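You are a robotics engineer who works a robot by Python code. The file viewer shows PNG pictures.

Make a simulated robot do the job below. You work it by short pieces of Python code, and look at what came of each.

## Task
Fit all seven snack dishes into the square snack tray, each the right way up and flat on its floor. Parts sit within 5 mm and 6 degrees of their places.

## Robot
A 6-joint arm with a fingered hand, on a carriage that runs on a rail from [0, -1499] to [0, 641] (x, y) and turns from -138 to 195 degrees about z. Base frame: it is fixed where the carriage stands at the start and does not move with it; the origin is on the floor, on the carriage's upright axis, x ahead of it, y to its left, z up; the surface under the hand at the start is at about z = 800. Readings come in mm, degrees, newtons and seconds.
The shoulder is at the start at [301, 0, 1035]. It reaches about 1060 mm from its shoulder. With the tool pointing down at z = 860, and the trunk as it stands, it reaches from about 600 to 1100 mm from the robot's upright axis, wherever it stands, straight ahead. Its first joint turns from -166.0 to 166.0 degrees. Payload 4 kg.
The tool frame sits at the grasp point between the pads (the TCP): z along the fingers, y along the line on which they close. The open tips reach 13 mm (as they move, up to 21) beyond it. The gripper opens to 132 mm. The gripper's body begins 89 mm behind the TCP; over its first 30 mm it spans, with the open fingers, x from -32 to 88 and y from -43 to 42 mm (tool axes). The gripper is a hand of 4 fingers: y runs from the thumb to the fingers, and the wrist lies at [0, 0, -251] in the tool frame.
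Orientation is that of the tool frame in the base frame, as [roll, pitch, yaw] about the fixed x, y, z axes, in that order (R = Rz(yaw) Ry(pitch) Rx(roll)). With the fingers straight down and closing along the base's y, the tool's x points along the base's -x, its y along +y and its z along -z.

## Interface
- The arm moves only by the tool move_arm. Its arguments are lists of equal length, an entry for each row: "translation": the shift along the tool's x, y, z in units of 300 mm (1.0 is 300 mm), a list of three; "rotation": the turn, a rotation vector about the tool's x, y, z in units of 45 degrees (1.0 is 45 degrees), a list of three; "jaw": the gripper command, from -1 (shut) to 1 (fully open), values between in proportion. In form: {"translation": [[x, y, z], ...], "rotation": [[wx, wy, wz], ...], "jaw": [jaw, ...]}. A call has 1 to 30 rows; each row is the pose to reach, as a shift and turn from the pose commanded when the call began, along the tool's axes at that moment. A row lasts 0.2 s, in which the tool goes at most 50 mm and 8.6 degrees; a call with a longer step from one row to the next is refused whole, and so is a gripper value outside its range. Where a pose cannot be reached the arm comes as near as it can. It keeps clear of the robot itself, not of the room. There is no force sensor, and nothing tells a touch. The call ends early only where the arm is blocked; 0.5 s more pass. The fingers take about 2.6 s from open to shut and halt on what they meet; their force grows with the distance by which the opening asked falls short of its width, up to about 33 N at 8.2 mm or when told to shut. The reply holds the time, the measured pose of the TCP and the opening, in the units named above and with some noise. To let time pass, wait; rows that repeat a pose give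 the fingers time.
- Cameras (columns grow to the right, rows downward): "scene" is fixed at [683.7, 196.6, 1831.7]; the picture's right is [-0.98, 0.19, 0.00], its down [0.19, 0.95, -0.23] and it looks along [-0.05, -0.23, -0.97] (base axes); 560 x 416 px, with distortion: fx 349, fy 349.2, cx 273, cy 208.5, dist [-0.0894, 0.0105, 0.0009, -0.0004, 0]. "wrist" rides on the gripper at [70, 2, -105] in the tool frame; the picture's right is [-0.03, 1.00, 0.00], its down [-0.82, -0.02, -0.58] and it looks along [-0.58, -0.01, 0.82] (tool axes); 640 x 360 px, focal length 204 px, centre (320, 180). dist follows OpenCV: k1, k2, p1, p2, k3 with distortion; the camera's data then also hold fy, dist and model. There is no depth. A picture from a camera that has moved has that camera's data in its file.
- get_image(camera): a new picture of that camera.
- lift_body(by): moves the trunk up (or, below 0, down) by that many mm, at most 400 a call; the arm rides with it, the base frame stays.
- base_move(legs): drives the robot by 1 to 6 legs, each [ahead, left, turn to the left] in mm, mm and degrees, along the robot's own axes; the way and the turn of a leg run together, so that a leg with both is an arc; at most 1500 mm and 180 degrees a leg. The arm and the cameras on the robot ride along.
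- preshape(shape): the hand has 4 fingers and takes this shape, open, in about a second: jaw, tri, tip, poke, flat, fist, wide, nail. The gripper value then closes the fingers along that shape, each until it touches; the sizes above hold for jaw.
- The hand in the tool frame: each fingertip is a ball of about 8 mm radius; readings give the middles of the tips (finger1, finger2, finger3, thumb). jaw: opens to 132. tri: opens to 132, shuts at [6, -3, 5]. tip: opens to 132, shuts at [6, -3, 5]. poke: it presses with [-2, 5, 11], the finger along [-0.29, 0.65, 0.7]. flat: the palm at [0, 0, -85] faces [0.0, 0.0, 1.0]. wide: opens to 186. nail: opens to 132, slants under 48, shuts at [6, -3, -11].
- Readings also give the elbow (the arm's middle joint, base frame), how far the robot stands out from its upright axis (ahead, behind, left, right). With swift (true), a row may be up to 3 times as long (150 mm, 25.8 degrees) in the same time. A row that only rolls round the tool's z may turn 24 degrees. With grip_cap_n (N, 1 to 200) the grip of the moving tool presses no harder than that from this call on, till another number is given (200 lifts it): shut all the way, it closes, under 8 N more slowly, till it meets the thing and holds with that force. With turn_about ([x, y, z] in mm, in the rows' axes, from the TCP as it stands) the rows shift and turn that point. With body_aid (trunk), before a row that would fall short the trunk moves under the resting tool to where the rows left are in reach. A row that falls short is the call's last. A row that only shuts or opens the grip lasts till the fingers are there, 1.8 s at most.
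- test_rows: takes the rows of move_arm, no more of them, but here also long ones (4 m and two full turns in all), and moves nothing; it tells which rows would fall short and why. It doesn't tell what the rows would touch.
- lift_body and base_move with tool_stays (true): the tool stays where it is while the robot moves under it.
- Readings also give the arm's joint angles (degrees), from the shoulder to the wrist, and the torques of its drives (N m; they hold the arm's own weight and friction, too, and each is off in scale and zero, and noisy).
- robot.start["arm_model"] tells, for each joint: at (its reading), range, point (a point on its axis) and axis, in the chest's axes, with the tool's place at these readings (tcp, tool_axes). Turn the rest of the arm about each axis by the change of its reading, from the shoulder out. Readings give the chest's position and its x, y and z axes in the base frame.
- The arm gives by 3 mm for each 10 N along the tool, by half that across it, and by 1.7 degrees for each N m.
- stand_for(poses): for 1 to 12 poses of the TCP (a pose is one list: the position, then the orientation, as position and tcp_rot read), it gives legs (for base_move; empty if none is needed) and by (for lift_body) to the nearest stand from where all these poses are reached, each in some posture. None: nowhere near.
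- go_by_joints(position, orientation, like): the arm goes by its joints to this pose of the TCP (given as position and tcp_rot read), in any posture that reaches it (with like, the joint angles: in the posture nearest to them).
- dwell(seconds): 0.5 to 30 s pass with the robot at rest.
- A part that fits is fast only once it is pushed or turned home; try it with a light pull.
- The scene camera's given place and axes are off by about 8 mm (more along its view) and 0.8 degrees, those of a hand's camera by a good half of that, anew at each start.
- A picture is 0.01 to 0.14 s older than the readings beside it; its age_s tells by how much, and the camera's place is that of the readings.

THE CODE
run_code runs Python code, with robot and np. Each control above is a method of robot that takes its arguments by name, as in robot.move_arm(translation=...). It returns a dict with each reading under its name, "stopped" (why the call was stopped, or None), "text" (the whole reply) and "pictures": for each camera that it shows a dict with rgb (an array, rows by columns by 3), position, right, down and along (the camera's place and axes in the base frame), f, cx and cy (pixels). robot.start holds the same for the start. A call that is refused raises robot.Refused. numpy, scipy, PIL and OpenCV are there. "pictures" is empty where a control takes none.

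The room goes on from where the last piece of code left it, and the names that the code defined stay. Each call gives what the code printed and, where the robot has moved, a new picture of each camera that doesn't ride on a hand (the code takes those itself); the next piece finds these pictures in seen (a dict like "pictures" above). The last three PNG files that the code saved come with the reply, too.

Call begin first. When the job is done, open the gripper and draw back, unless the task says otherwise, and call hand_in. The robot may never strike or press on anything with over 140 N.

Request:
begin()

```text
The code runs in /workdir/runs/start0.
clock: 0.0
position: [655.9, -362.0, 1120.1]
tcp_rot: [-180.0, 0.0, -180.0]
width: 131.8
shape: jaw
fingertips: [[18.1, 74.7, 4.8], [-18.1, 74.1, 4.8], [-18.2, -73.9, 5.5], [17.9, -73.7, 5.3]]
joint angles: [45.5, 13.0, 0.0, 93.5, 0.0, 73.5, -135.5]
joint torques: [0.84, -18.2, -1.24, -8.07, 0.16, 0.29, 0.07]
elbow: [394.4, -95.5, 1438.6]
trunk travel left (down, up): [-350.0, 278.0]
robot x, y, heading: [-1.3, -1.0, -0.1]
stands out: [713.0, 300.0, 871.0, 1729.0]
chest position: [300.8, -0.0, 1034.9]
chest axes: [[1.0, 0.0, 0.0], [0.0, 1.0, 0.0], [0.0, 0.0, 1.0]]
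at 0 s; pictures: scene
```

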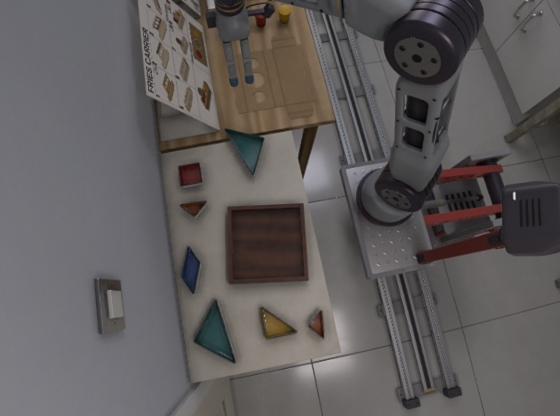

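```python
import json
from PIL import Image
s=robot.start
for k,v in s.items():
    if k not in('pictures',): print(k, v)
print(s['pictures'].keys())
for k,v in s['pictures'].items():
    print(k,{a:b for a,b in v.items() if a!='rgb'})
r=robot.get_image(camera='scene')
p=r['pictures']['scene']
im=Image.fromarray(p['rgb']); im.crop((140,100,360,400)).resize((880,1200),Image.BICUBIC).save('s.png')
r=robot.get_image(camera='wrist')
p=r['pictures']['wrist']
print({a:b for a,b in p.items() if a!='rgb'})
Image.fromarray(p['rgb']).resize((1280,720),Image.BICUBIC).save('w.png')
print(r['text'])
```

```text
stopped None
text clock: 0.0
position: [655.9, -362.0, 1120.1]
tcp_rot: [-180.0, 0.0, -180.0]
width: 131.8
shape: jaw
fingertips: [[18.1, 74.7, 4.8], [-18.1, 74.1, 4.8], [-18.2, -73.9, 5.5], [17.9, -73.7, 5.3]]
joint angles: [45.5, 13.0, 0.0, 93.5, 0.0, 73.5, -135.5]
joint torques: [0.84, -18.2, -1.24, -8.07, 0.16, 0.29, 0.07]
elbow: [394.4, -95.5, 1438.6]
trunk travel left (down, up): [-350.0, 278.0]
robot x, y, heading: [-1.3, -1.0, -0.1]
stands out: [713.0, 300.0, 871.0, 1729.0]
chest position: [300.8, -0.0, 1034.9]
chest axes: [[1.0, 0.0, 0.0], [0.0, 1.0, 0.0], [0.0, 0.0, 1.0]]
clock 0.0
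position [655.9, -362.0, 1120.1]
tcp_rot [-180.0, 0.0, -180.0]
width 131.8
shape jaw
fingertips [[18.1, 74.7, 4.8], [-18.1, 74.1, 4.8], [-18.2, -73.9, 5.5], [17.9, -73.7, 5.3]]
joint angles [45.5, 13.0, 0.0, 93.5, 0.0, 73.5, -135.5]
joint torques [0.84, -18.2, -1.24, -8.07, 0.16, 0.29, 0.07]
elbow [394.4, -95.5, 1438.6]
trunk travel left (down, up) [-350.0, 278.0]
robot x, y, heading [-1.3, -1.0, -0.1]
stands out [713.0, 300.0, 871.0, 1729.0]
chest position [300.8, -0.0, 1034.9]
chest axes [[1.0, 0.0, 0.0], [0.0, 1.0, 0.0], [0.0, 0.0, 1.0]]
arm_model {'at': [45.45, 12.97, 0.0, 93.53, -0.01, 73.49, -135.45], 'range': [[-164.0, 164.0], [-84.0, 118.0], [0.0, 0.0], [2.0, 147.0], [-164.0, 164.0], [-115.0, 115.0], [-172.0, 172.0]], 'point': [[0.0, 0.0, -162.5], [0.0, 0.0, 0.0], [20.0, -20.4, 124.0], [94.2, -95.7, 404.2], [183.1, -186.0, 408.4], [355.0, -360.7, 335.8], [355.0, -360.7, 265.8]], 'axis': [[0.0, 0.0, -1.0], [0.7127, 0.7015, 0.0], [0.0, 0.0, 0.0], [0.7127, 0.7015, 0.0], [0.6726, -0.6833, -0.2841], [0.7126, 0.7015, -0.0001], [0.0, -0.0001, -1.0]], 'slides': [False, False, False, False, False, False, False], 'tcp': [355.0, -360.7, 84.4], 'tool_axes': [[-1.0, 0.0, 0.0], [0.0, 1.0, -0.0001], [0.0, -0.0001, -1.0]]}
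dict_keys(['scene', 'wrist'])
scene {'position': array([ 683.7,  196.6, 1831.7]), 'right': array([-0.9811,  0.1936,  0.    ]), 'down': array([ 0.1883,  0.9541, -0.2329]), 'along': array([-0.0451, -0.2285, -0.9725]), 'f': 349.0, 'cx': 273.0, 'cy': 208.5, 'fy': 349.2, 'dist': array([-0.0894,  0.0105,  0.0009, -0.0004,  0.    ]), 'model': 'radial', 'age_s': 0.037}
wrist {'position': array([ 585.3, -359.8, 1223.1]), 'right': array([ 2.400e-02,  9.997e-01, -2.000e-04]), 'down': array([ 0.8166, -0.0195,  0.5769]), 'along': array([ 0.5767, -0.014 , -0.8168]), 'f': 204.0, 'cx': 320.0, 'cy': 180.0, 'age_s': 0.045}
{'position': array([ 585.3, -359.8, 1223.1]), 'right': array([ 2.400e-02,  9.997e-01, -2.000e-04]), 'down': array([ 0.8166, -0.0195,  0.5769]), 'along': array([ 0.5767, -0.014 , -0.8168]), 'f': 204.0, 'cx': 320.0, 'cy': 180.0, 'age_s': 0.045}
taken
at 0 s; pictures: s.png, w.png
```

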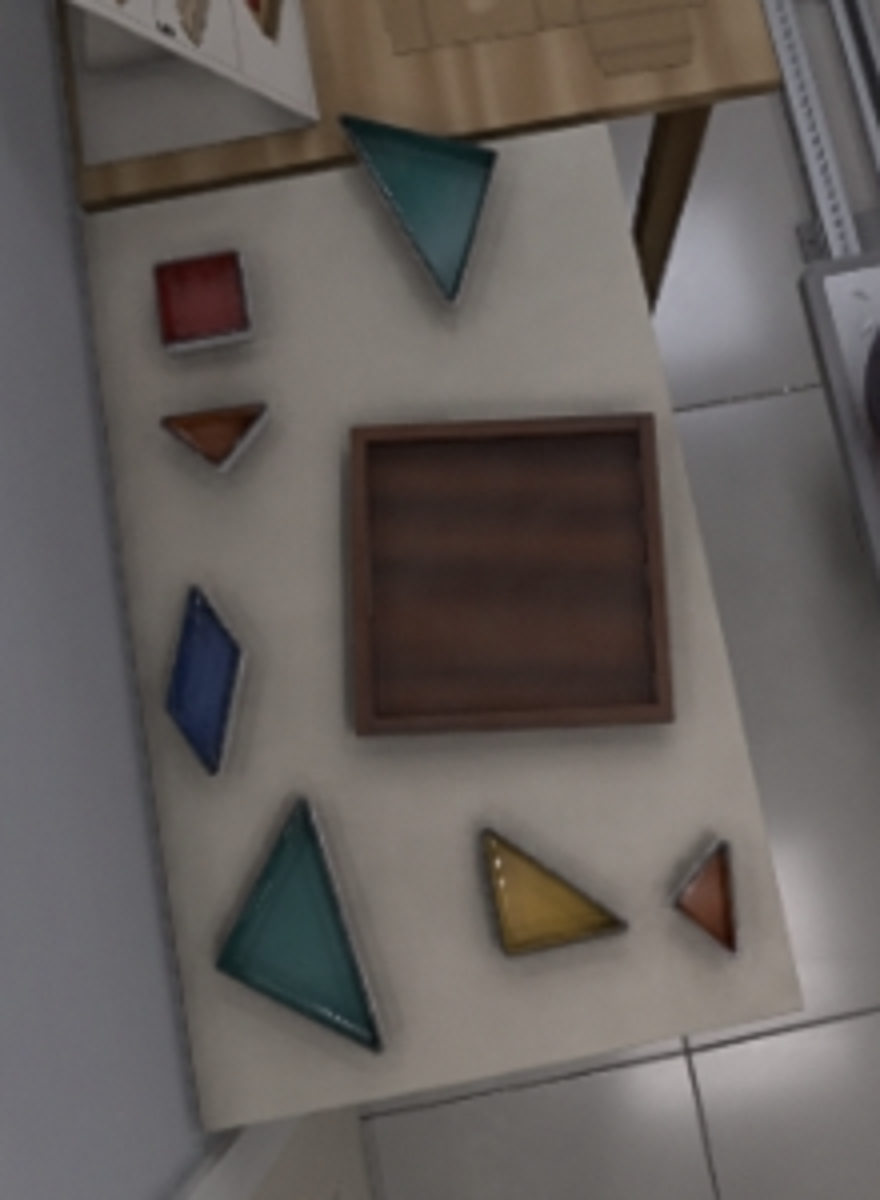

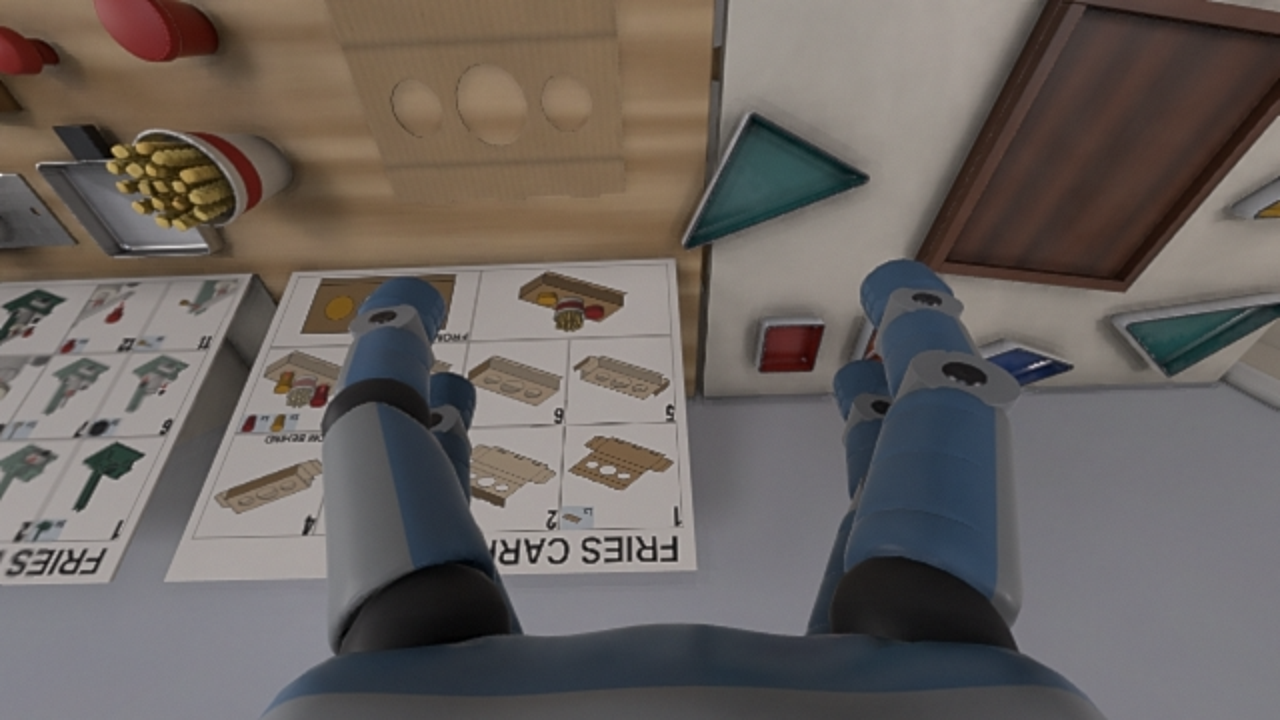

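```python
import cv2, time
from scipy.spatial.transform import Rotation as Rot
np.set_printoptions(precision=1,suppress=True,linewidth=150)
def ray(p,uv):
    uv=np.atleast_2d(np.array(uv,float))
    if 'dist' in p and p['dist'] is not None:
        K=np.array([[p['f'],0,p['cx']],[0,p.get('fy',p['f']),p['cy']],[0,0,1]])
        n=cv2.undistortPoints(uv.reshape(-1,1,2),K,np.array(p['dist'],float)).reshape(-1,2)
    else:
        n=(uv-[p['cx'],p['cy']])/p['f']
    return n[:,:1]*p['right']+n[:,1:]*p['down']+p['along']
def bp(p,uv,z):
    d=ray(p,uv); t=(z-p['position'][2])/d[:,2]
    return p['position']+d*t[:,None]
def proj(p,X):
    X=np.atleast_2d(np.array(X,float))-p['position']
    x=X@p['right']/(X@p['along']); y=X@p['down']/(X@p['along'])
    if 'dist' in p and p['dist'] is not None:
        k1,k2,p1,p2,k3=p['dist']; r2=x*x+y*y; f=1+k1*r2+k2*r2*r2+k3*r2**3
        x,y=x*f+2*p1*x*y+p2*(r2+2*x*x), y*f+p1*(r2+2*y*y)+2*p2*x*y
    return np.c_[x*p['f']+p['cx'],y*p.get('fy',p['f'])+p['cy']]
ps=robot.get_image(camera='scene')['pictures']['scene']
ps0=ps
def c2(u,v): return [140+(u+.5)/4-.5,100+(v+.5)/4-.5]
pts={'tray':[(352,428),(653,414),(673,720),(356,735)],'L1':[(342,117),(497,152),(452,302)],'sq':[(155,264),(240,251),(250,333),(168,346)],
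's1':[(162,422),(267,403),(220,467)],'par':[(195,587),(243,652),(215,775),(167,710)],'L2':[(303,797),(381,1051),(217,966)],'M':[(485,828),(628,926),(507,955)],'s2':[(725,842),(736,953),(677,902)],
'table':[(85,212),(606,124),(803,1008),(205,1130)]}
for k,v in pts.items():
    X=bp(ps,[c2(*q) for q in v],820 if k!='table' else 800)
    print(k,X[:,:2].tolist().__repr__() if 0 else np.round(X[:,:2]).tolist(),np.round(np.linalg.norm(X-np.roll(X,-1,0),axis=1)))
pw=robot.get_image(camera='wrist')['pictures']['wrist']
def tri(obs):
    A=np.zeros((3,3));b=np.zeros(3)
    for p,uv in obs:
        d=ray(p,uv)[0];d/=np.linalg.norm(d);M=np.eye(3)-np.outer(d,d);A+=M;b+=M@p['position']
    X=np.linalg.solve(A,b)
    return X,[np.round(proj(p,X)[0]-uv,1).tolist() for p,uv in obs]
for a,b in [((342,117),(684,246)),((497,152),(752,114)),((452,302),(868,178)),((356,735),(1125,291)),((352,428),(915,271))]:
    print(tri([(ps,c2(*a)),(pw,np.array(b)/2-.25)]))
```

```text
tray [[769.0, -73.0], [546.0, -40.0], [579.0, 183.0], [803.0, 149.0]] [225. 225. 226. 225.]
L1 [[736.0, -326.0], [621.0, -272.0], [678.0, -156.0]] [127. 129. 179.]
sq [[898.0, -232.0], [831.0, -229.0], [833.0, -162.0], [896.0, -164.0]] [67. 67. 63. 68.]
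s1 [[909.0, -105.0], [828.0, -105.0], [870.0, -63.0]] [80. 59. 57.]
par [[901.0, 23.0], [874.0, 76.0], [907.0, 158.0], [934.0, 107.0]] [60. 89. 58. 90.]
L2 [[847.0, 185.0], [823.0, 364.0], [925.0, 287.0]] [180. 128. 129.]
M [[725.0, 230.0], [640.0, 315.0], [726.0, 318.0]] [120.  86.  87.]
s2 [[562.0, 273.0], [570.0, 348.0], [603.0, 306.0]] [75. 53. 53.]
table [[952.0, -296.0], [528.0, -288.0], [530.0, 397.0], [956.0, 397.0]] [424. 685. 426. 692.]
(array([ 731.9, -321.4,  823.7]), [[1.2, 0.4], [-0.9, 1.8]])
(array([ 618.4, -268.1,  826.4]), [[0.8, 0.0], [-0.5, 1.8]])
(array([ 673.5, -154.3,  821.4]), [[1.4, 0.1], [-1.1, 2.4]])
(array([795.7, 151.7, 824.5]), [[2.6, 0.3], [-2.7, 3.1]])
(array([766.8, -73.5, 814.8]), [[0.8, 0.2], [-0.7, 1.1]])
at 0 s; pictures: none, as the robot has not moved
```

```python
def R_of(rpy): return Rot.from_euler('xyz',rpy,degrees=True).as_matrix()
def rpy_of(R): return Rot.from_matrix(R).as_euler('xyz',degrees=True)
R0=R_of([180,0,180])
def Rz(a): return Rot.from_euler('z',a,degrees=True).as_matrix()
def Rx(a): return Rot.from_euler('x',a,degrees=True).as_matrix()
def Ry(a): return Rot.from_euler('y',a,degrees=True).as_matrix()
def Rd(yaw,tilt=0,roll=0): return Rz(yaw)@R0@Ry(tilt)@Rx(roll)
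class S: pass
st=S(); st.p=np.array([655.8,-360.7,1119.3]); st.R=R0.copy(); st.jaw=1.0; st.last=robot.start
def rows_to(wps,step=40,astep=7):
    T=[];W=[];J=[]
    p0,Rr,j0=st.p,st.R,st.jaw
    for (p,R,j) in wps:
        p=np.array(p,float); rv=Rot.from_matrix(Rr.T@R).as_rotvec()
        n=max(1,int(np.ceil(np.linalg.norm(p-p0)/step-1e-6)),int(np.ceil(np.degrees(np.linalg.norm(rv))/astep-1e-6)))
        for i in range(1,n+1):
            T.append(p0+(p-p0)*i/n); W.append(Rr@Rot.from_rotvec(rv*i/n).as_matrix()); J.append(j)
        p0,Rr=p,R
    return T,W,J
def rel(T,W):
    return [(st.R.T@(t-st.p)/300).tolist() for t in T],[(Rot.from_matrix(st.R.T@w).as_rotvec()/np.radians(45)).tolist() for w in W]
def path(wps,step=40,astep=7,verbose=True,**kw):
    T,W,J=rows_to(wps,step,astep)
    for i in range(0,len(T),20):
        t,w=rel(T[i:i+20],W[i:i+20])
        r=robot.move_arm(translation=t,rotation=w,jaw=[float(x) for x in J[i:i+20]],**kw)
        st.p=T[i:i+20][-1];st.R=W[i:i+20][-1];st.jaw=J[i:i+20][-1];st.last=r
        e=np.array(r['position'])-st.p; ea=np.degrees(Rot.from_matrix(R_of(r['tcp_rot'])@st.R.T).as_rotvec())
        if r['stopped'] or np.linalg.norm(e)>6:
            print('!!',r['text']); 
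            if r['stopped']:
                st.p=np.array(r['position']);st.R=R_of(r['tcp_rot']); raise RuntimeError('stopped')
    if verbose: print('at',np.array(r['position']),'err',e,ea,'w',r['width'],'q',r['joint angles'],'t',r['clock'])
    return r
def go(p=None,R=None,j=None,**kw):
    return path([(st.p if p is None else p,st.R if R is None else R,st.jaw if j is None else j)],**kw)
def test(p,R):
    t,w=rel([np.array(p,float)],[R]); return robot.test_rows(translation=t,rotation=w,jaw=[st.jaw])['text']
views=[]
def snap(name=None,scale=2,keep=True):
    r=robot.get_image(camera='wrist'); p=r['pictures']['wrist']
    p['tp']=st.p.copy();p['tR']=st.R.copy();p['mp']=np.array(st.last['position']);p['mR']=R_of(st.last['tcp_rot'])
    if keep: views.append(p)
    if name: Image.fromarray(p['rgb']).resize((640*scale,360*scale),Image.BICUBIC).save(name)
    return p
for p in [(560,-30,830),(600,50,830),(580,310,830),(680,50,1000),(900,-200,830),(900,300,830),(580,50,950)]:
    print(p,test(p,R0))
```

```text
(560, -30, 830) would fall short: row 1 (row 1: joint 3 at its end (1 is at the shoulder); short by 84.0 mm and 0.0 degrees; the last pose is in reach with the trunk moved by -150.0 mm; with body_aid the robot looks for a place from which the rows are in reach)
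fingertips at the last pose, as now bent (base frame): [[542.0, 44.0, 825.0], [578.0, 44.0, 825.0], [578.0, -104.0, 825.0], [542.0, -104.0, 825.0]]
(600, 50, 830) every row is in reach
fingertips at the last pose, as now bent (base frame): [[582.0, 124.0, 825.0], [618.0, 124.0, 825.0], [618.0, -24.0, 825.0], [582.0, -24.0, 825.0]]
(580, 310, 830) every row is in reach
fingertips at the last pose, as now bent (base frame): [[562.0, 384.0, 825.0], [598.0, 384.0, 825.0], [598.0, 236.0, 825.0], [562.0, 236.0, 825.0]]
(680, 50, 1000) every row is in reach
fingertips at the last pose, as now bent (base frame): [[662.0, 124.0, 995.0], [698.0, 124.0, 995.0], [698.0, -24.0, 995.0], [662.0, -24.0, 995.0]]
(900, -200, 830) every row is in reach
fingertips at the last pose, as now bent (base frame): [[882.0, -126.0, 825.0], [918.0, -126.0, 825.0], [918.0, -274.0, 825.0], [882.0, -274.0, 825.0]]
(900, 300, 830) every row is in reach
fingertips at the last pose, as now bent (base frame): [[882.0, 374.0, 825.0], [918.0, 374.0, 825.0], [918.0, 226.0, 825.0], [882.0, 226.0, 825.0]]
(580, 50, 950) every row is in reach
fingertips at the last pose, as now bent (base frame): [[562.0, 124.0, 945.0], [598.0, 124.0, 945.0], [598.0, -24.0, 945.0], [562.0, -24.0, 945.0]]
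at 0 s; pictures: scene
```

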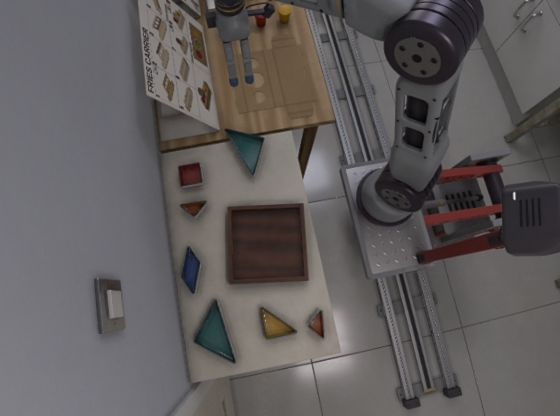

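```python
go((680,-150,1080),R0); go((700,-150,980)); snap('a.png')
go((700,55,980)); snap('b.png')
go((700,280,980)); snap('c.png')
```

```text
at [ 676.6 -149.  1079.7] err [-3.4  1.  -0.3] [-0.2  0.1  0. ] w 131.8 q [21.5, 1.2, 0.0, 114.6, -0.2, 64.2, -111.4] t 1.7
at [ 696.7 -148.   979.9] err [-3.3  2.  -0.1] [-0.1  0.1 -0.1] w 131.8 q [20.5, 10.0, 0.0, 120.7, 0.0, 49.4, -110.5] t 2.8
at [699.3  55.1 980.4] err [-0.7  0.1  0.4] [-0.2 -0.   0.1] w 131.8 q [-8.1, 7.4, 0.0, 124.0, -0.3, 48.6, -81.7] t 4.5
at [701.9 281.4 980.4] err [1.9 1.4 0.4] [-0.2 -0.   0.1] w 131.8 q [-35.1, 17.6, 0.0, 109.5, -0.2, 53.0, -54.7] t 6.1
at 6 s; pictures: scene, a.png, b.png, c.png
```

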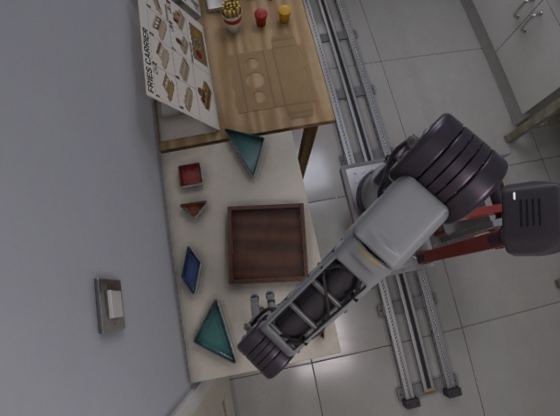

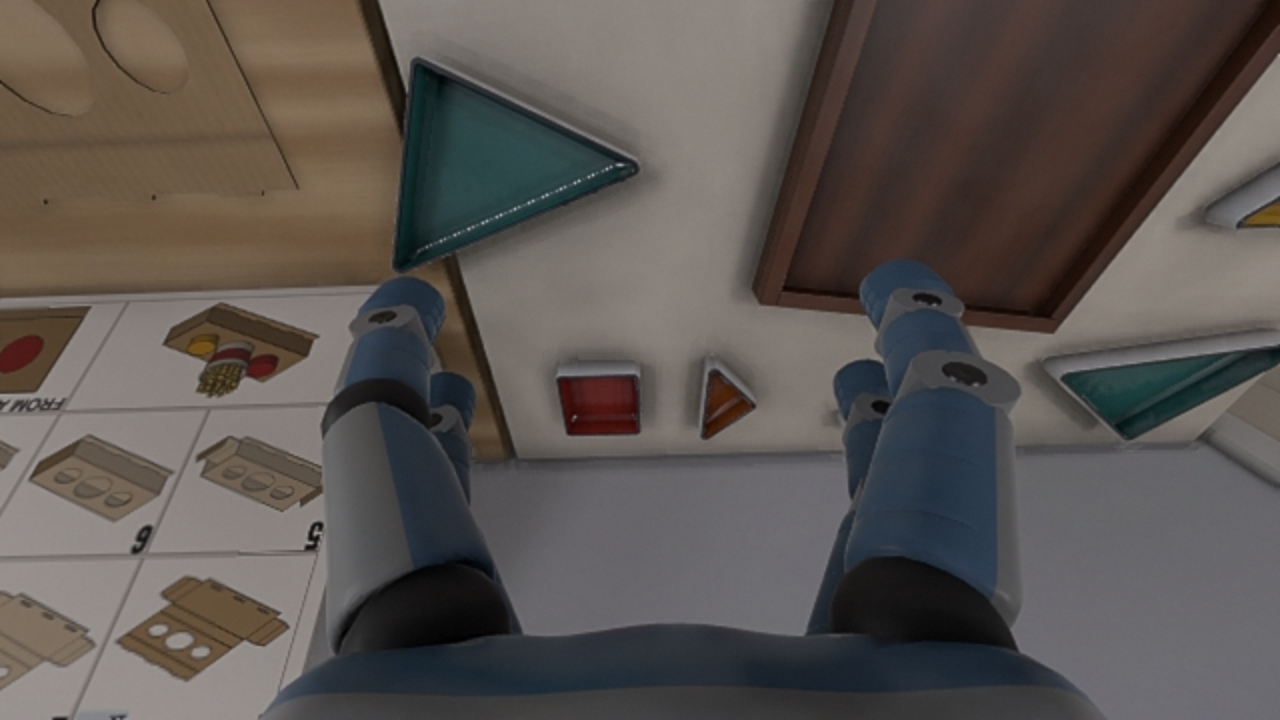

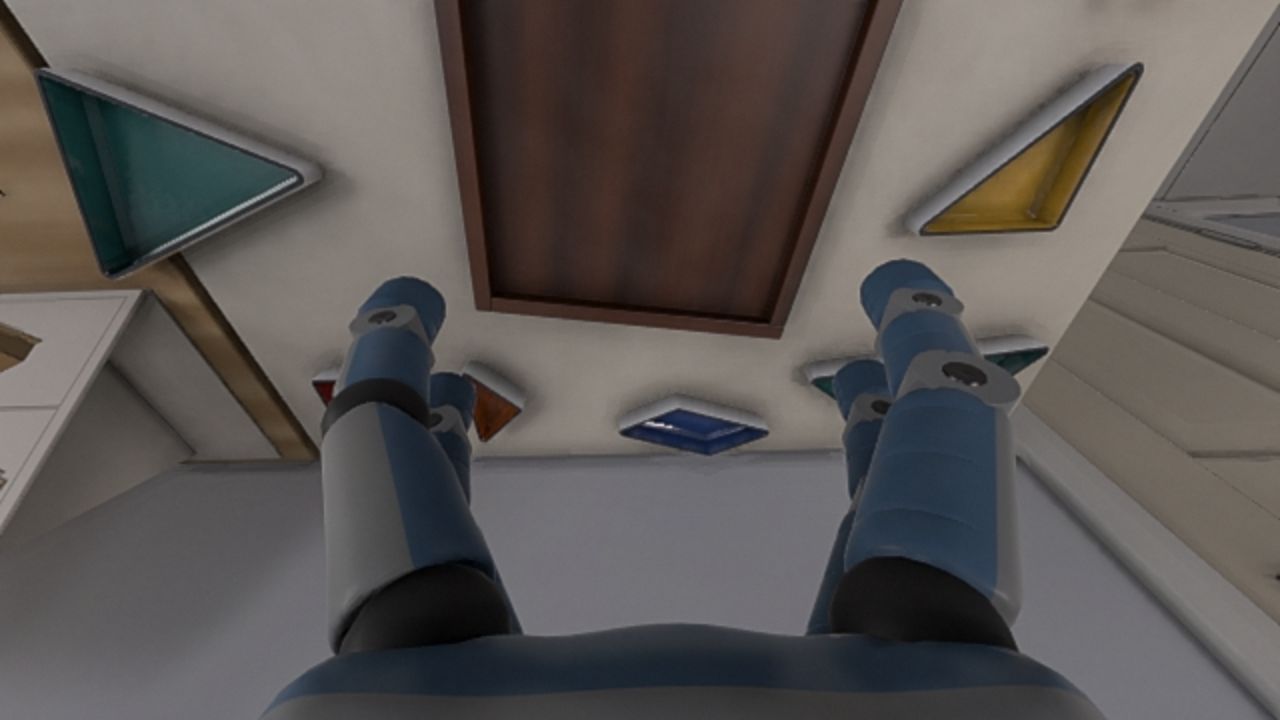

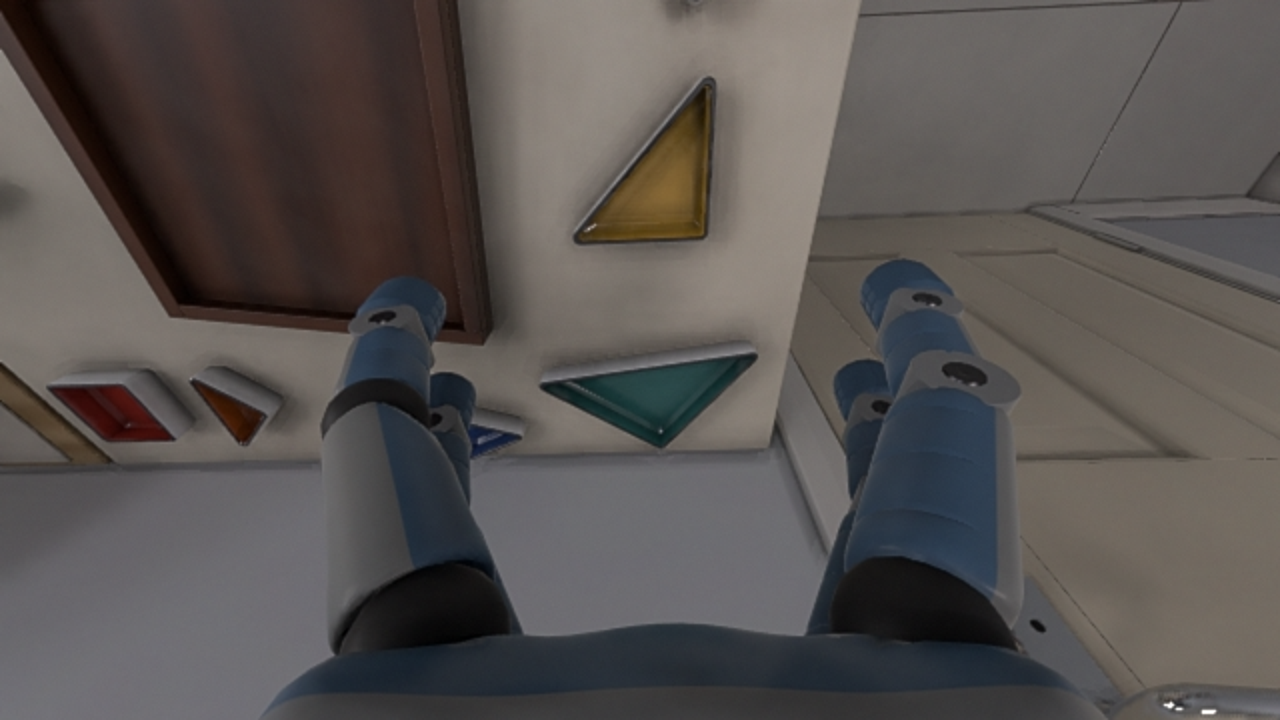

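```python
for i in range(4):
    r=robot.dwell(seconds=0.5); print(r['position'],r['tcp_rot'],r['robot x, y, heading'],r['chest position'])
for v in views: print(v['position'], v['mp'], v['mR'].T@(v['position']-v['mp']), np.round(v['mR'].T@v['along']*1000))
go((700,280,880)); snap('a.png')
go((620,300,880)); snap('b.png')
go((700,190,880)); snap('c.png')
```

```text
[701.9, 281.5, 980.6] [-180.0, -0.1, 180.0] [-1.3, -1.0, -0.1] [300.8, -0.0, 1034.9]
[701.9, 281.4, 980.6] [-180.0, -0.1, 180.0] [-1.3, -1.0, -0.1] [300.8, -0.0, 1034.9]
[701.9, 281.4, 980.5] [-180.0, -0.1, 180.0] [-1.3, -1.0, -0.1] [300.8, -0.0, 1034.9]
[701.9, 281.4, 980.5] [-180.0, -0.1, 180.0] [-1.3, -1.0, -0.1] [300.8, -0.0, 1034.9]
[ 627.7 -147.2 1083.5] [ 696.7 -148.   979.9] [  69.2    0.5 -103.5] [-578.  -11.  816.]
[ 629.4   56.7 1084.6] [699.3  55.1 980.4] [  69.9    1.4 -104.2] [-577.  -16.  817.]
[ 631.9  282.9 1085.2] [701.9 281.4 980.4] [  70.     1.3 -104.8] [-576.  -15.  817.]
at [700.4 279.9 879.2] err [ 0.4 -0.1 -0.8] [-0.   0.1  0. ] w 131.8 q [-35.0, 25.9, 0.0, 115.3, 0.0, 38.8, -55.0] t 9.2
at [619.8 299.  879. ] err [-0.2 -1.  -1. ] [-0.  0.  0.] w 131.8 q [-43.3, 21.1, 0.0, 124.1, -0.2, 34.8, -46.5] t 10.3
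at [699.3 191.4 879.7] err [-0.7  1.4 -0.3] [ 0.1  0.2 -0. ] w 131.8 q [-25.5, 21.6, 0.0, 123.2, 0.3, 35.3, -64.8] t 11.6
at 12 s; pictures: scene, a.png, b.png, c.png
```

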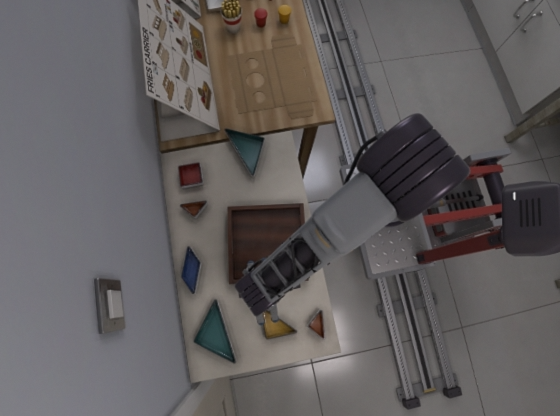

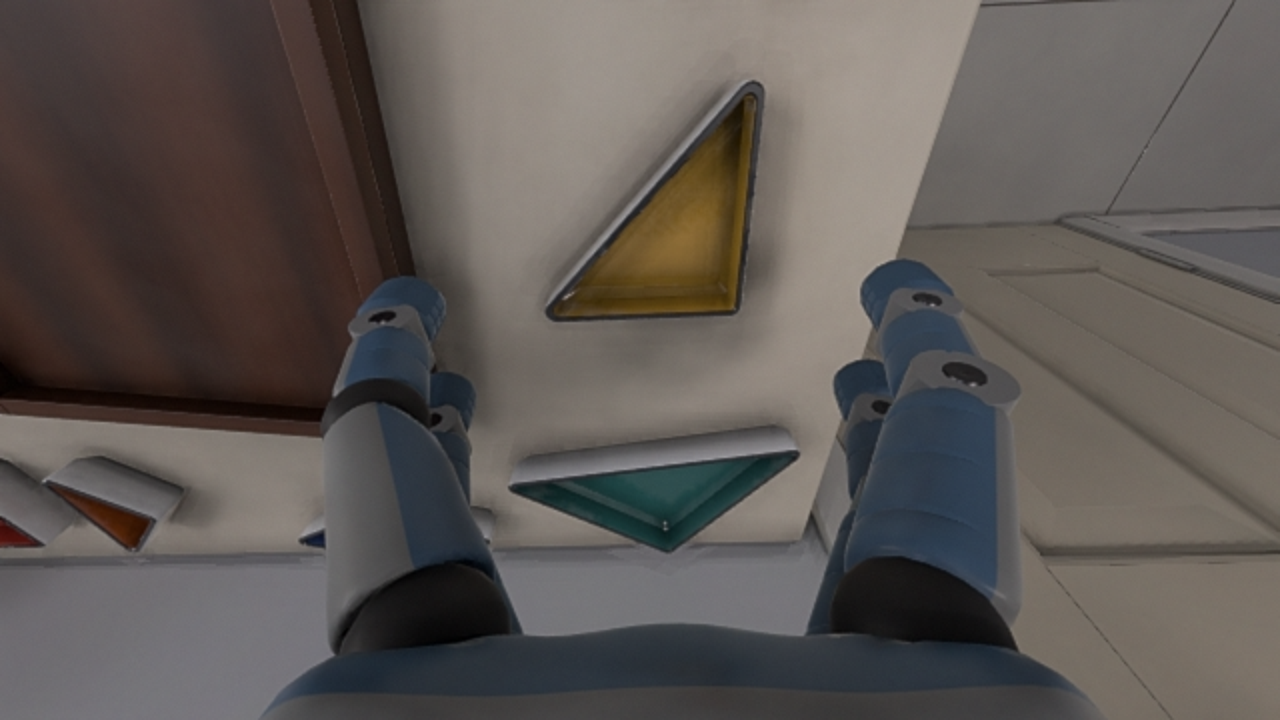

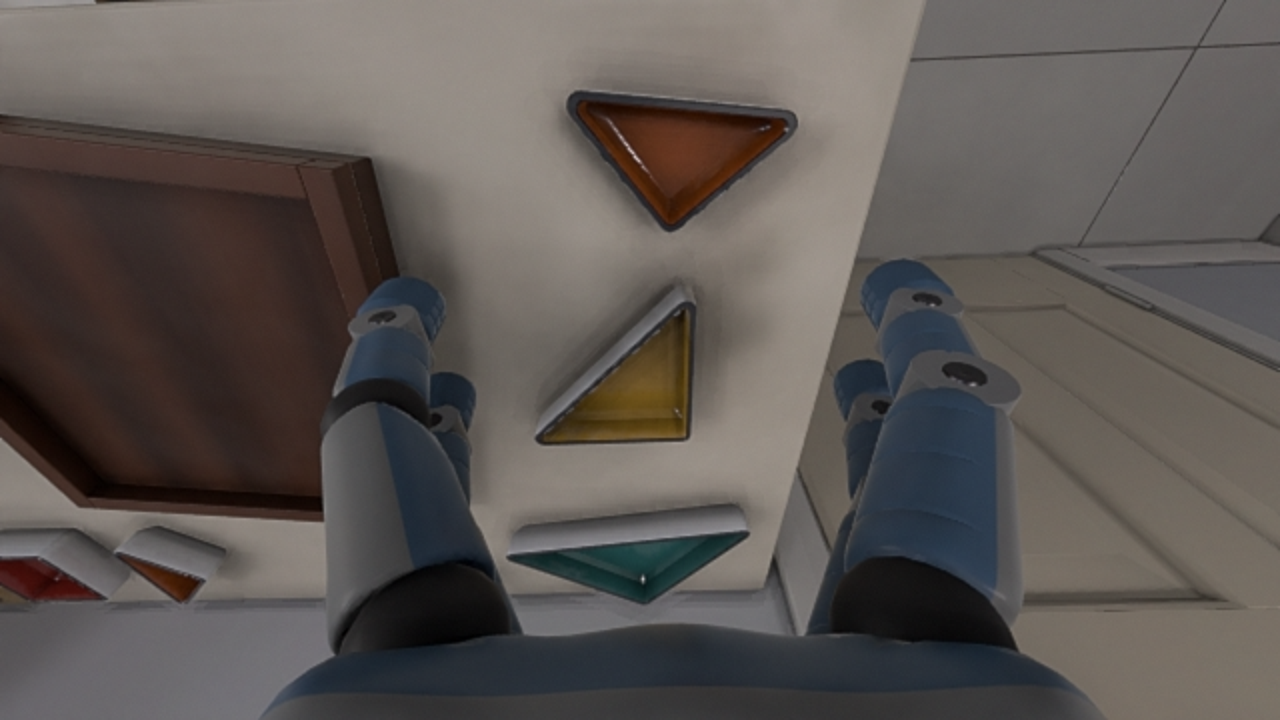

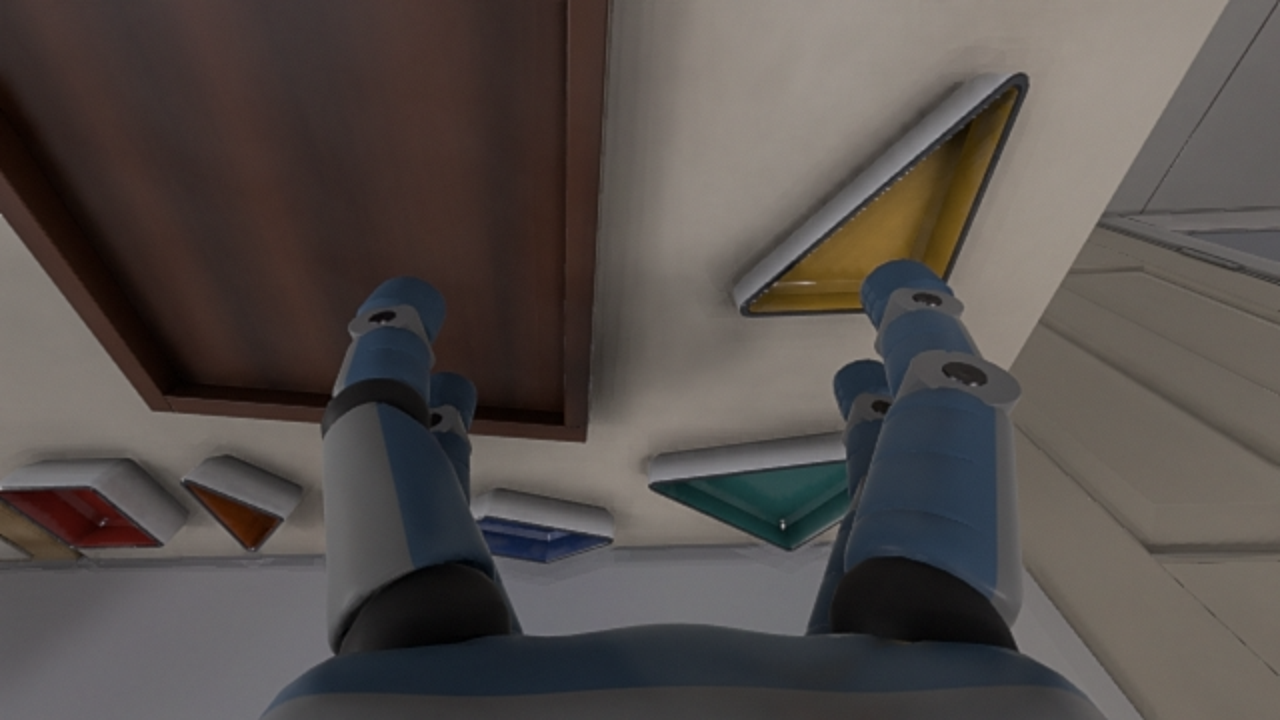

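```python
def look(p,R,name=None):
    go(p,R,verbose=False); st.last=robot.dwell(seconds=0.5); r=st.last
    print(len(views),'at',r['position'],r['tcp_rot'],r['joint angles'])
    return snap(name)
views.clear()
look((700,190,900),R0)
look((630,55,940),R0,'a.png')
look((660,-150,900),R0)
look((680,0,940),Rd(-90),'b.png')
look((680,-130,900),Rd(-90))
look((700,60,940),Rd(-180),'c.png')
for v in views: print(v['position'], v['mp'], v['mR'].T@(v['position']-v['mp']), np.round(v['mR'].T@v['along']*1000), np.round(v['mR'].T@v['right']*1000))
```

```text
0 at [701.3, 191.2, 899.9] [-180.0, -0.1, 180.0] [-25.6, 19.5, 0.0, 122.4, 0.0, 38.2, -64.4]
1 at [629.2, 54.1, 940.0] [179.8, 0.0, -180.0] [-9.3, 3.0, 0.0, 137.5, 0.0, 39.5, -80.7]
2 at [659.0, -150.1, 900.8] [-180.0, 0.0, -180.0] [22.7, 13.8, 0.0, 131.2, 0.0, 35.0, -112.7]
3 at [681.8, -1.2, 939.0] [-180.0, 0.2, 90.0] [0.1, 8.7, 0.0, 130.4, -0.3, 41.0, 0.2]
4 at [678.2, -130.9, 898.6] [-179.9, 0.1, 90.1] [19.0, 15.1, 0.0, 129.3, 0.0, 35.6, -19.1]
5 at [701.5, 59.8, 940.2] [179.8, 0.1, 0.3] [-8.6, 11.4, 0.0, 126.4, -0.2, 42.3, 98.6]
[ 632.   192.8 1004.2] [701.3 191.2 899.9] [  69.5    1.6 -104.2] [-579.  -15.  815.] [ -26. 1000.   -0.]
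[ 557.7   55.8 1044.9] [629.2  54.1 940. ] [  71.5    2.1 -104.9] [-578.  -17.  816.] [ -24. 1000.    4.]
[ 589.1 -149.2 1005.6] [ 659.  -150.1  900.8] [  69.9    0.9 -104.8] [-579.  -13.  815.] [ -23. 1000.   -0.]
[ 682.9   68.  1042.5] [681.8  -1.2 939. ] [  68.8    1.1 -103.7] [-578.  -15.  816.] [ -25. 1000.   -0.]
[ 680.1  -61.5 1004. ] [ 678.2 -130.9  898.6] [  69.2    1.8 -105.5] [-575.  -13.  818.] [ -25. 1000.   -2.]
[ 771.    58.2 1045.3] [701.5  59.8 940.2] [  69.3    2.3 -105.2] [-576.  -16.  817.] [ -27. 1000.    0.]
at 25 s; pictures: scene, a.png, b.png, c.png
```

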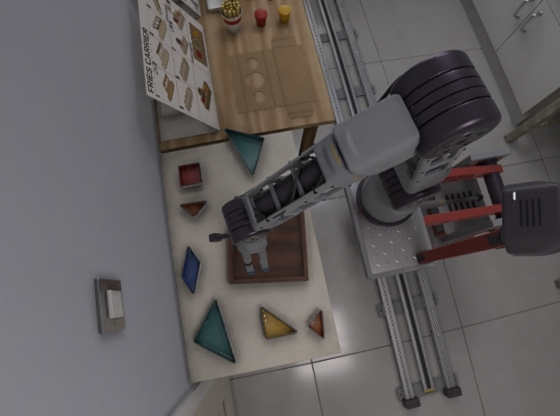

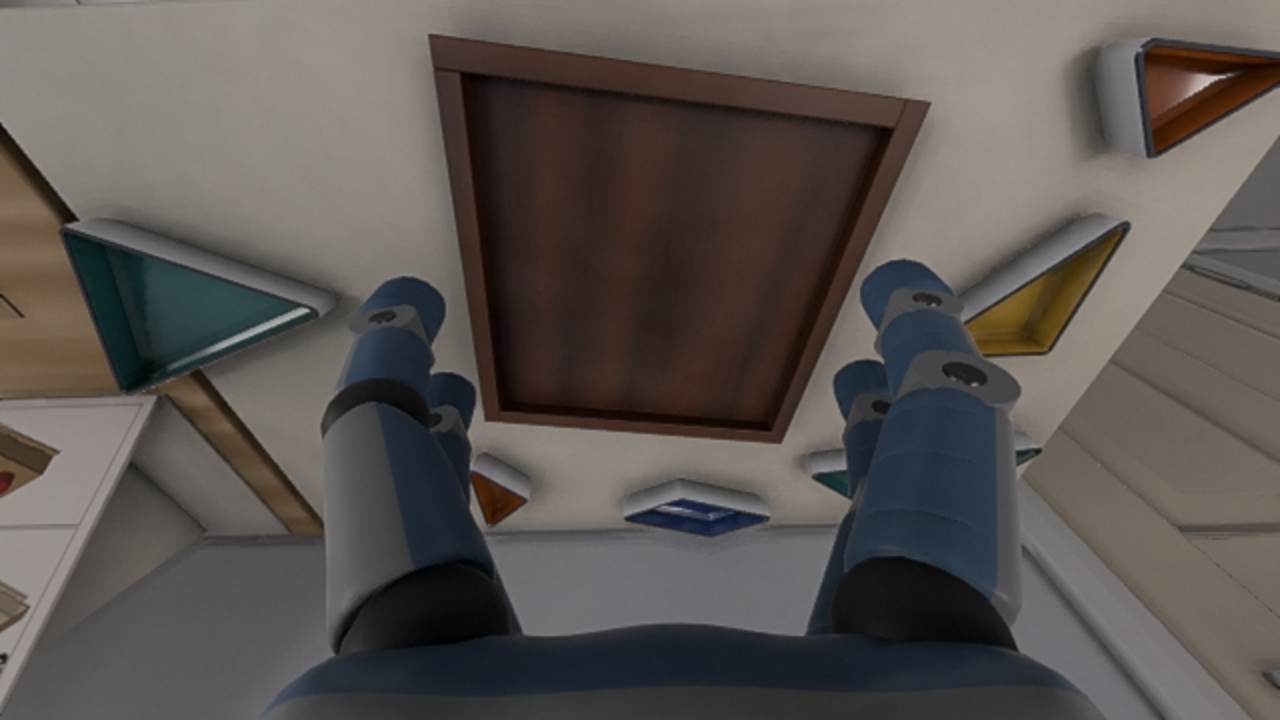

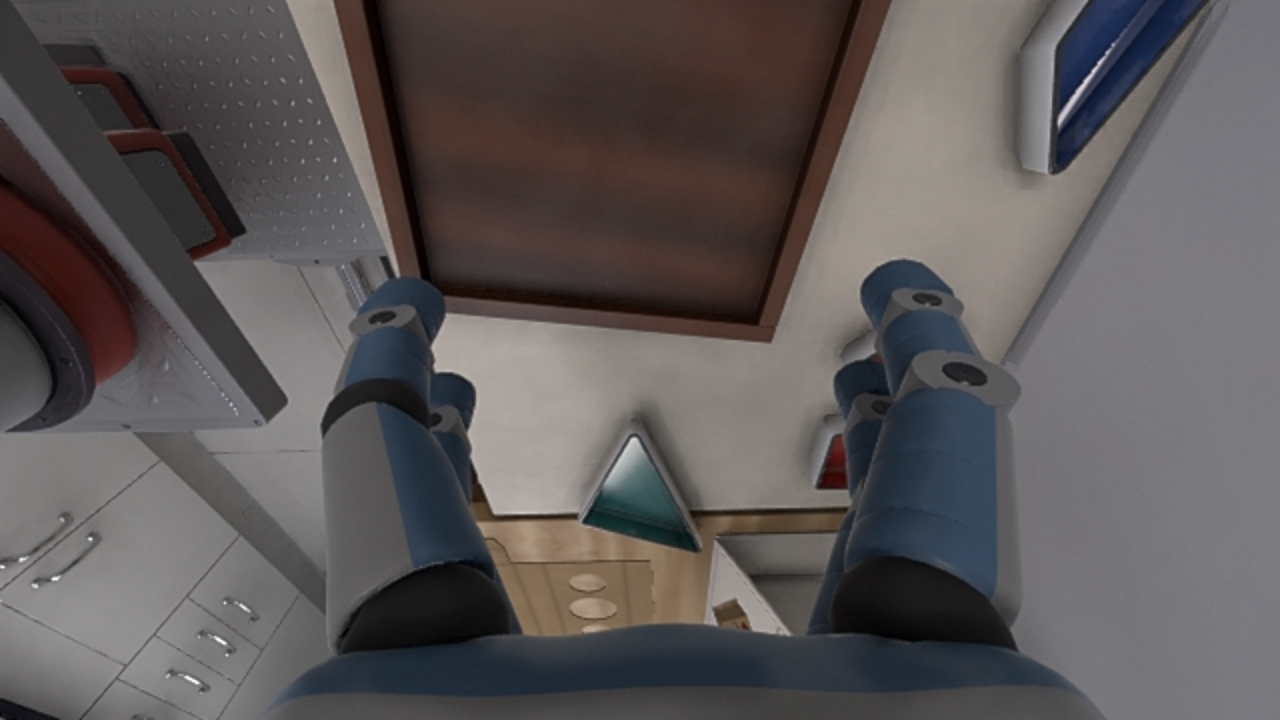

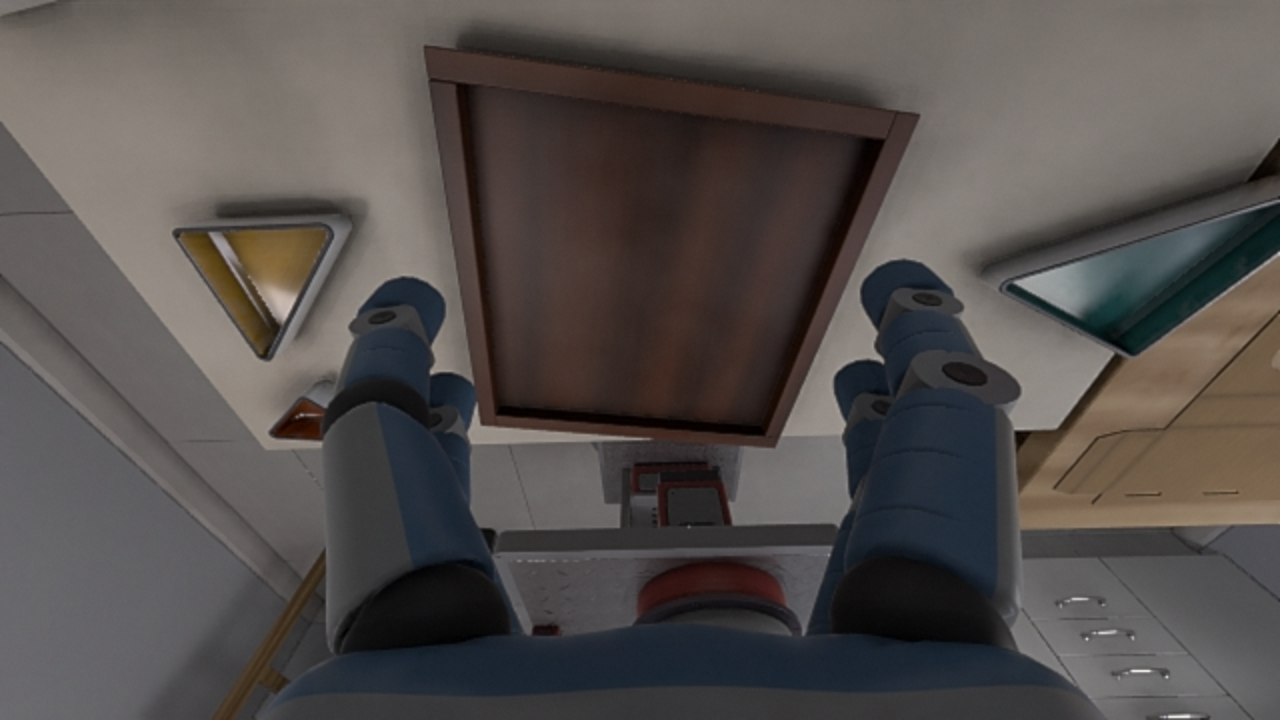

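```python
look((700,250,900),Rd(-180))
look((720,100,930),Rd(-90))
look((830,30,890),Rd(-90))
look((830,-120,890),Rd(-90))
look((850,-150,890),Rd(0),'a.png')
look((850,80,890),Rd(0),'b.png')
look((850,270,890),Rd(0),'c.png')
look((700,260,890),Rd(60))
look((630,300,880),Rd(0))
look((700,280,880),Rd(0))
look((700,55,880),Rd(0))
```

```text
6 at [700.9, 249.8, 899.0] [179.9, 0.1, -0.3] [-32.0, 22.4, 0.0, 117.4, -0.2, 40.3, 122.4]
7 at [719.6, 99.2, 929.1] [-179.9, 0.0, 90.0] [-13.3, 15.2, 0.0, 122.8, 0.1, 42.1, 13.2]
8 at [830.3, 29.9, 889.3] [-179.9, 0.0, 90.0] [-3.1, 29.3, 0.0, 107.0, 0.1, 43.9, 3.1]
9 at [831.2, -119.1, 890.2] [-179.8, 0.0, 90.0] [12.7, 30.6, 0.0, 104.5, 0.0, 45.0, -12.7]
10 at [849.2, -148.8, 889.3] [-180.0, -0.2, 179.9] [15.3, 33.3, 0.0, 99.6, 0.0, 47.4, -105.1]
11 at [847.4, 82.0, 888.7] [180.0, -0.2, 179.7] [-8.5, 31.7, 0.0, 102.5, 0.1, 46.0, -81.4]
12 at [849.3, 272.1, 889.1] [180.0, -0.2, 179.7] [-26.3, 38.2, 0.0, 90.4, 0.1, 51.6, -63.7]
13 at [700.8, 260.3, 889.7] [180.0, 0.0, -119.9] [-33.0, 23.9, 0.0, 116.9, 0.2, 39.3, -117.1]
14 at [630.3, 299.1, 879.8] [179.8, 0.2, -179.9] [-42.2, 21.7, 0.0, 122.9, -0.1, 35.2, -47.8]
15 at [700.0, 279.1, 881.3] [179.7, 0.2, -179.9] [-35.1, 25.5, 0.0, 115.7, 0.0, 38.5, -55.1]
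16 at [700.5, 56.7, 879.1] [179.9, 0.1, -179.9] [-8.1, 17.8, 0.0, 129.8, -0.1, 32.3, -82.0]
at 51 s; pictures: scene, a.png, b.png, c.png
```

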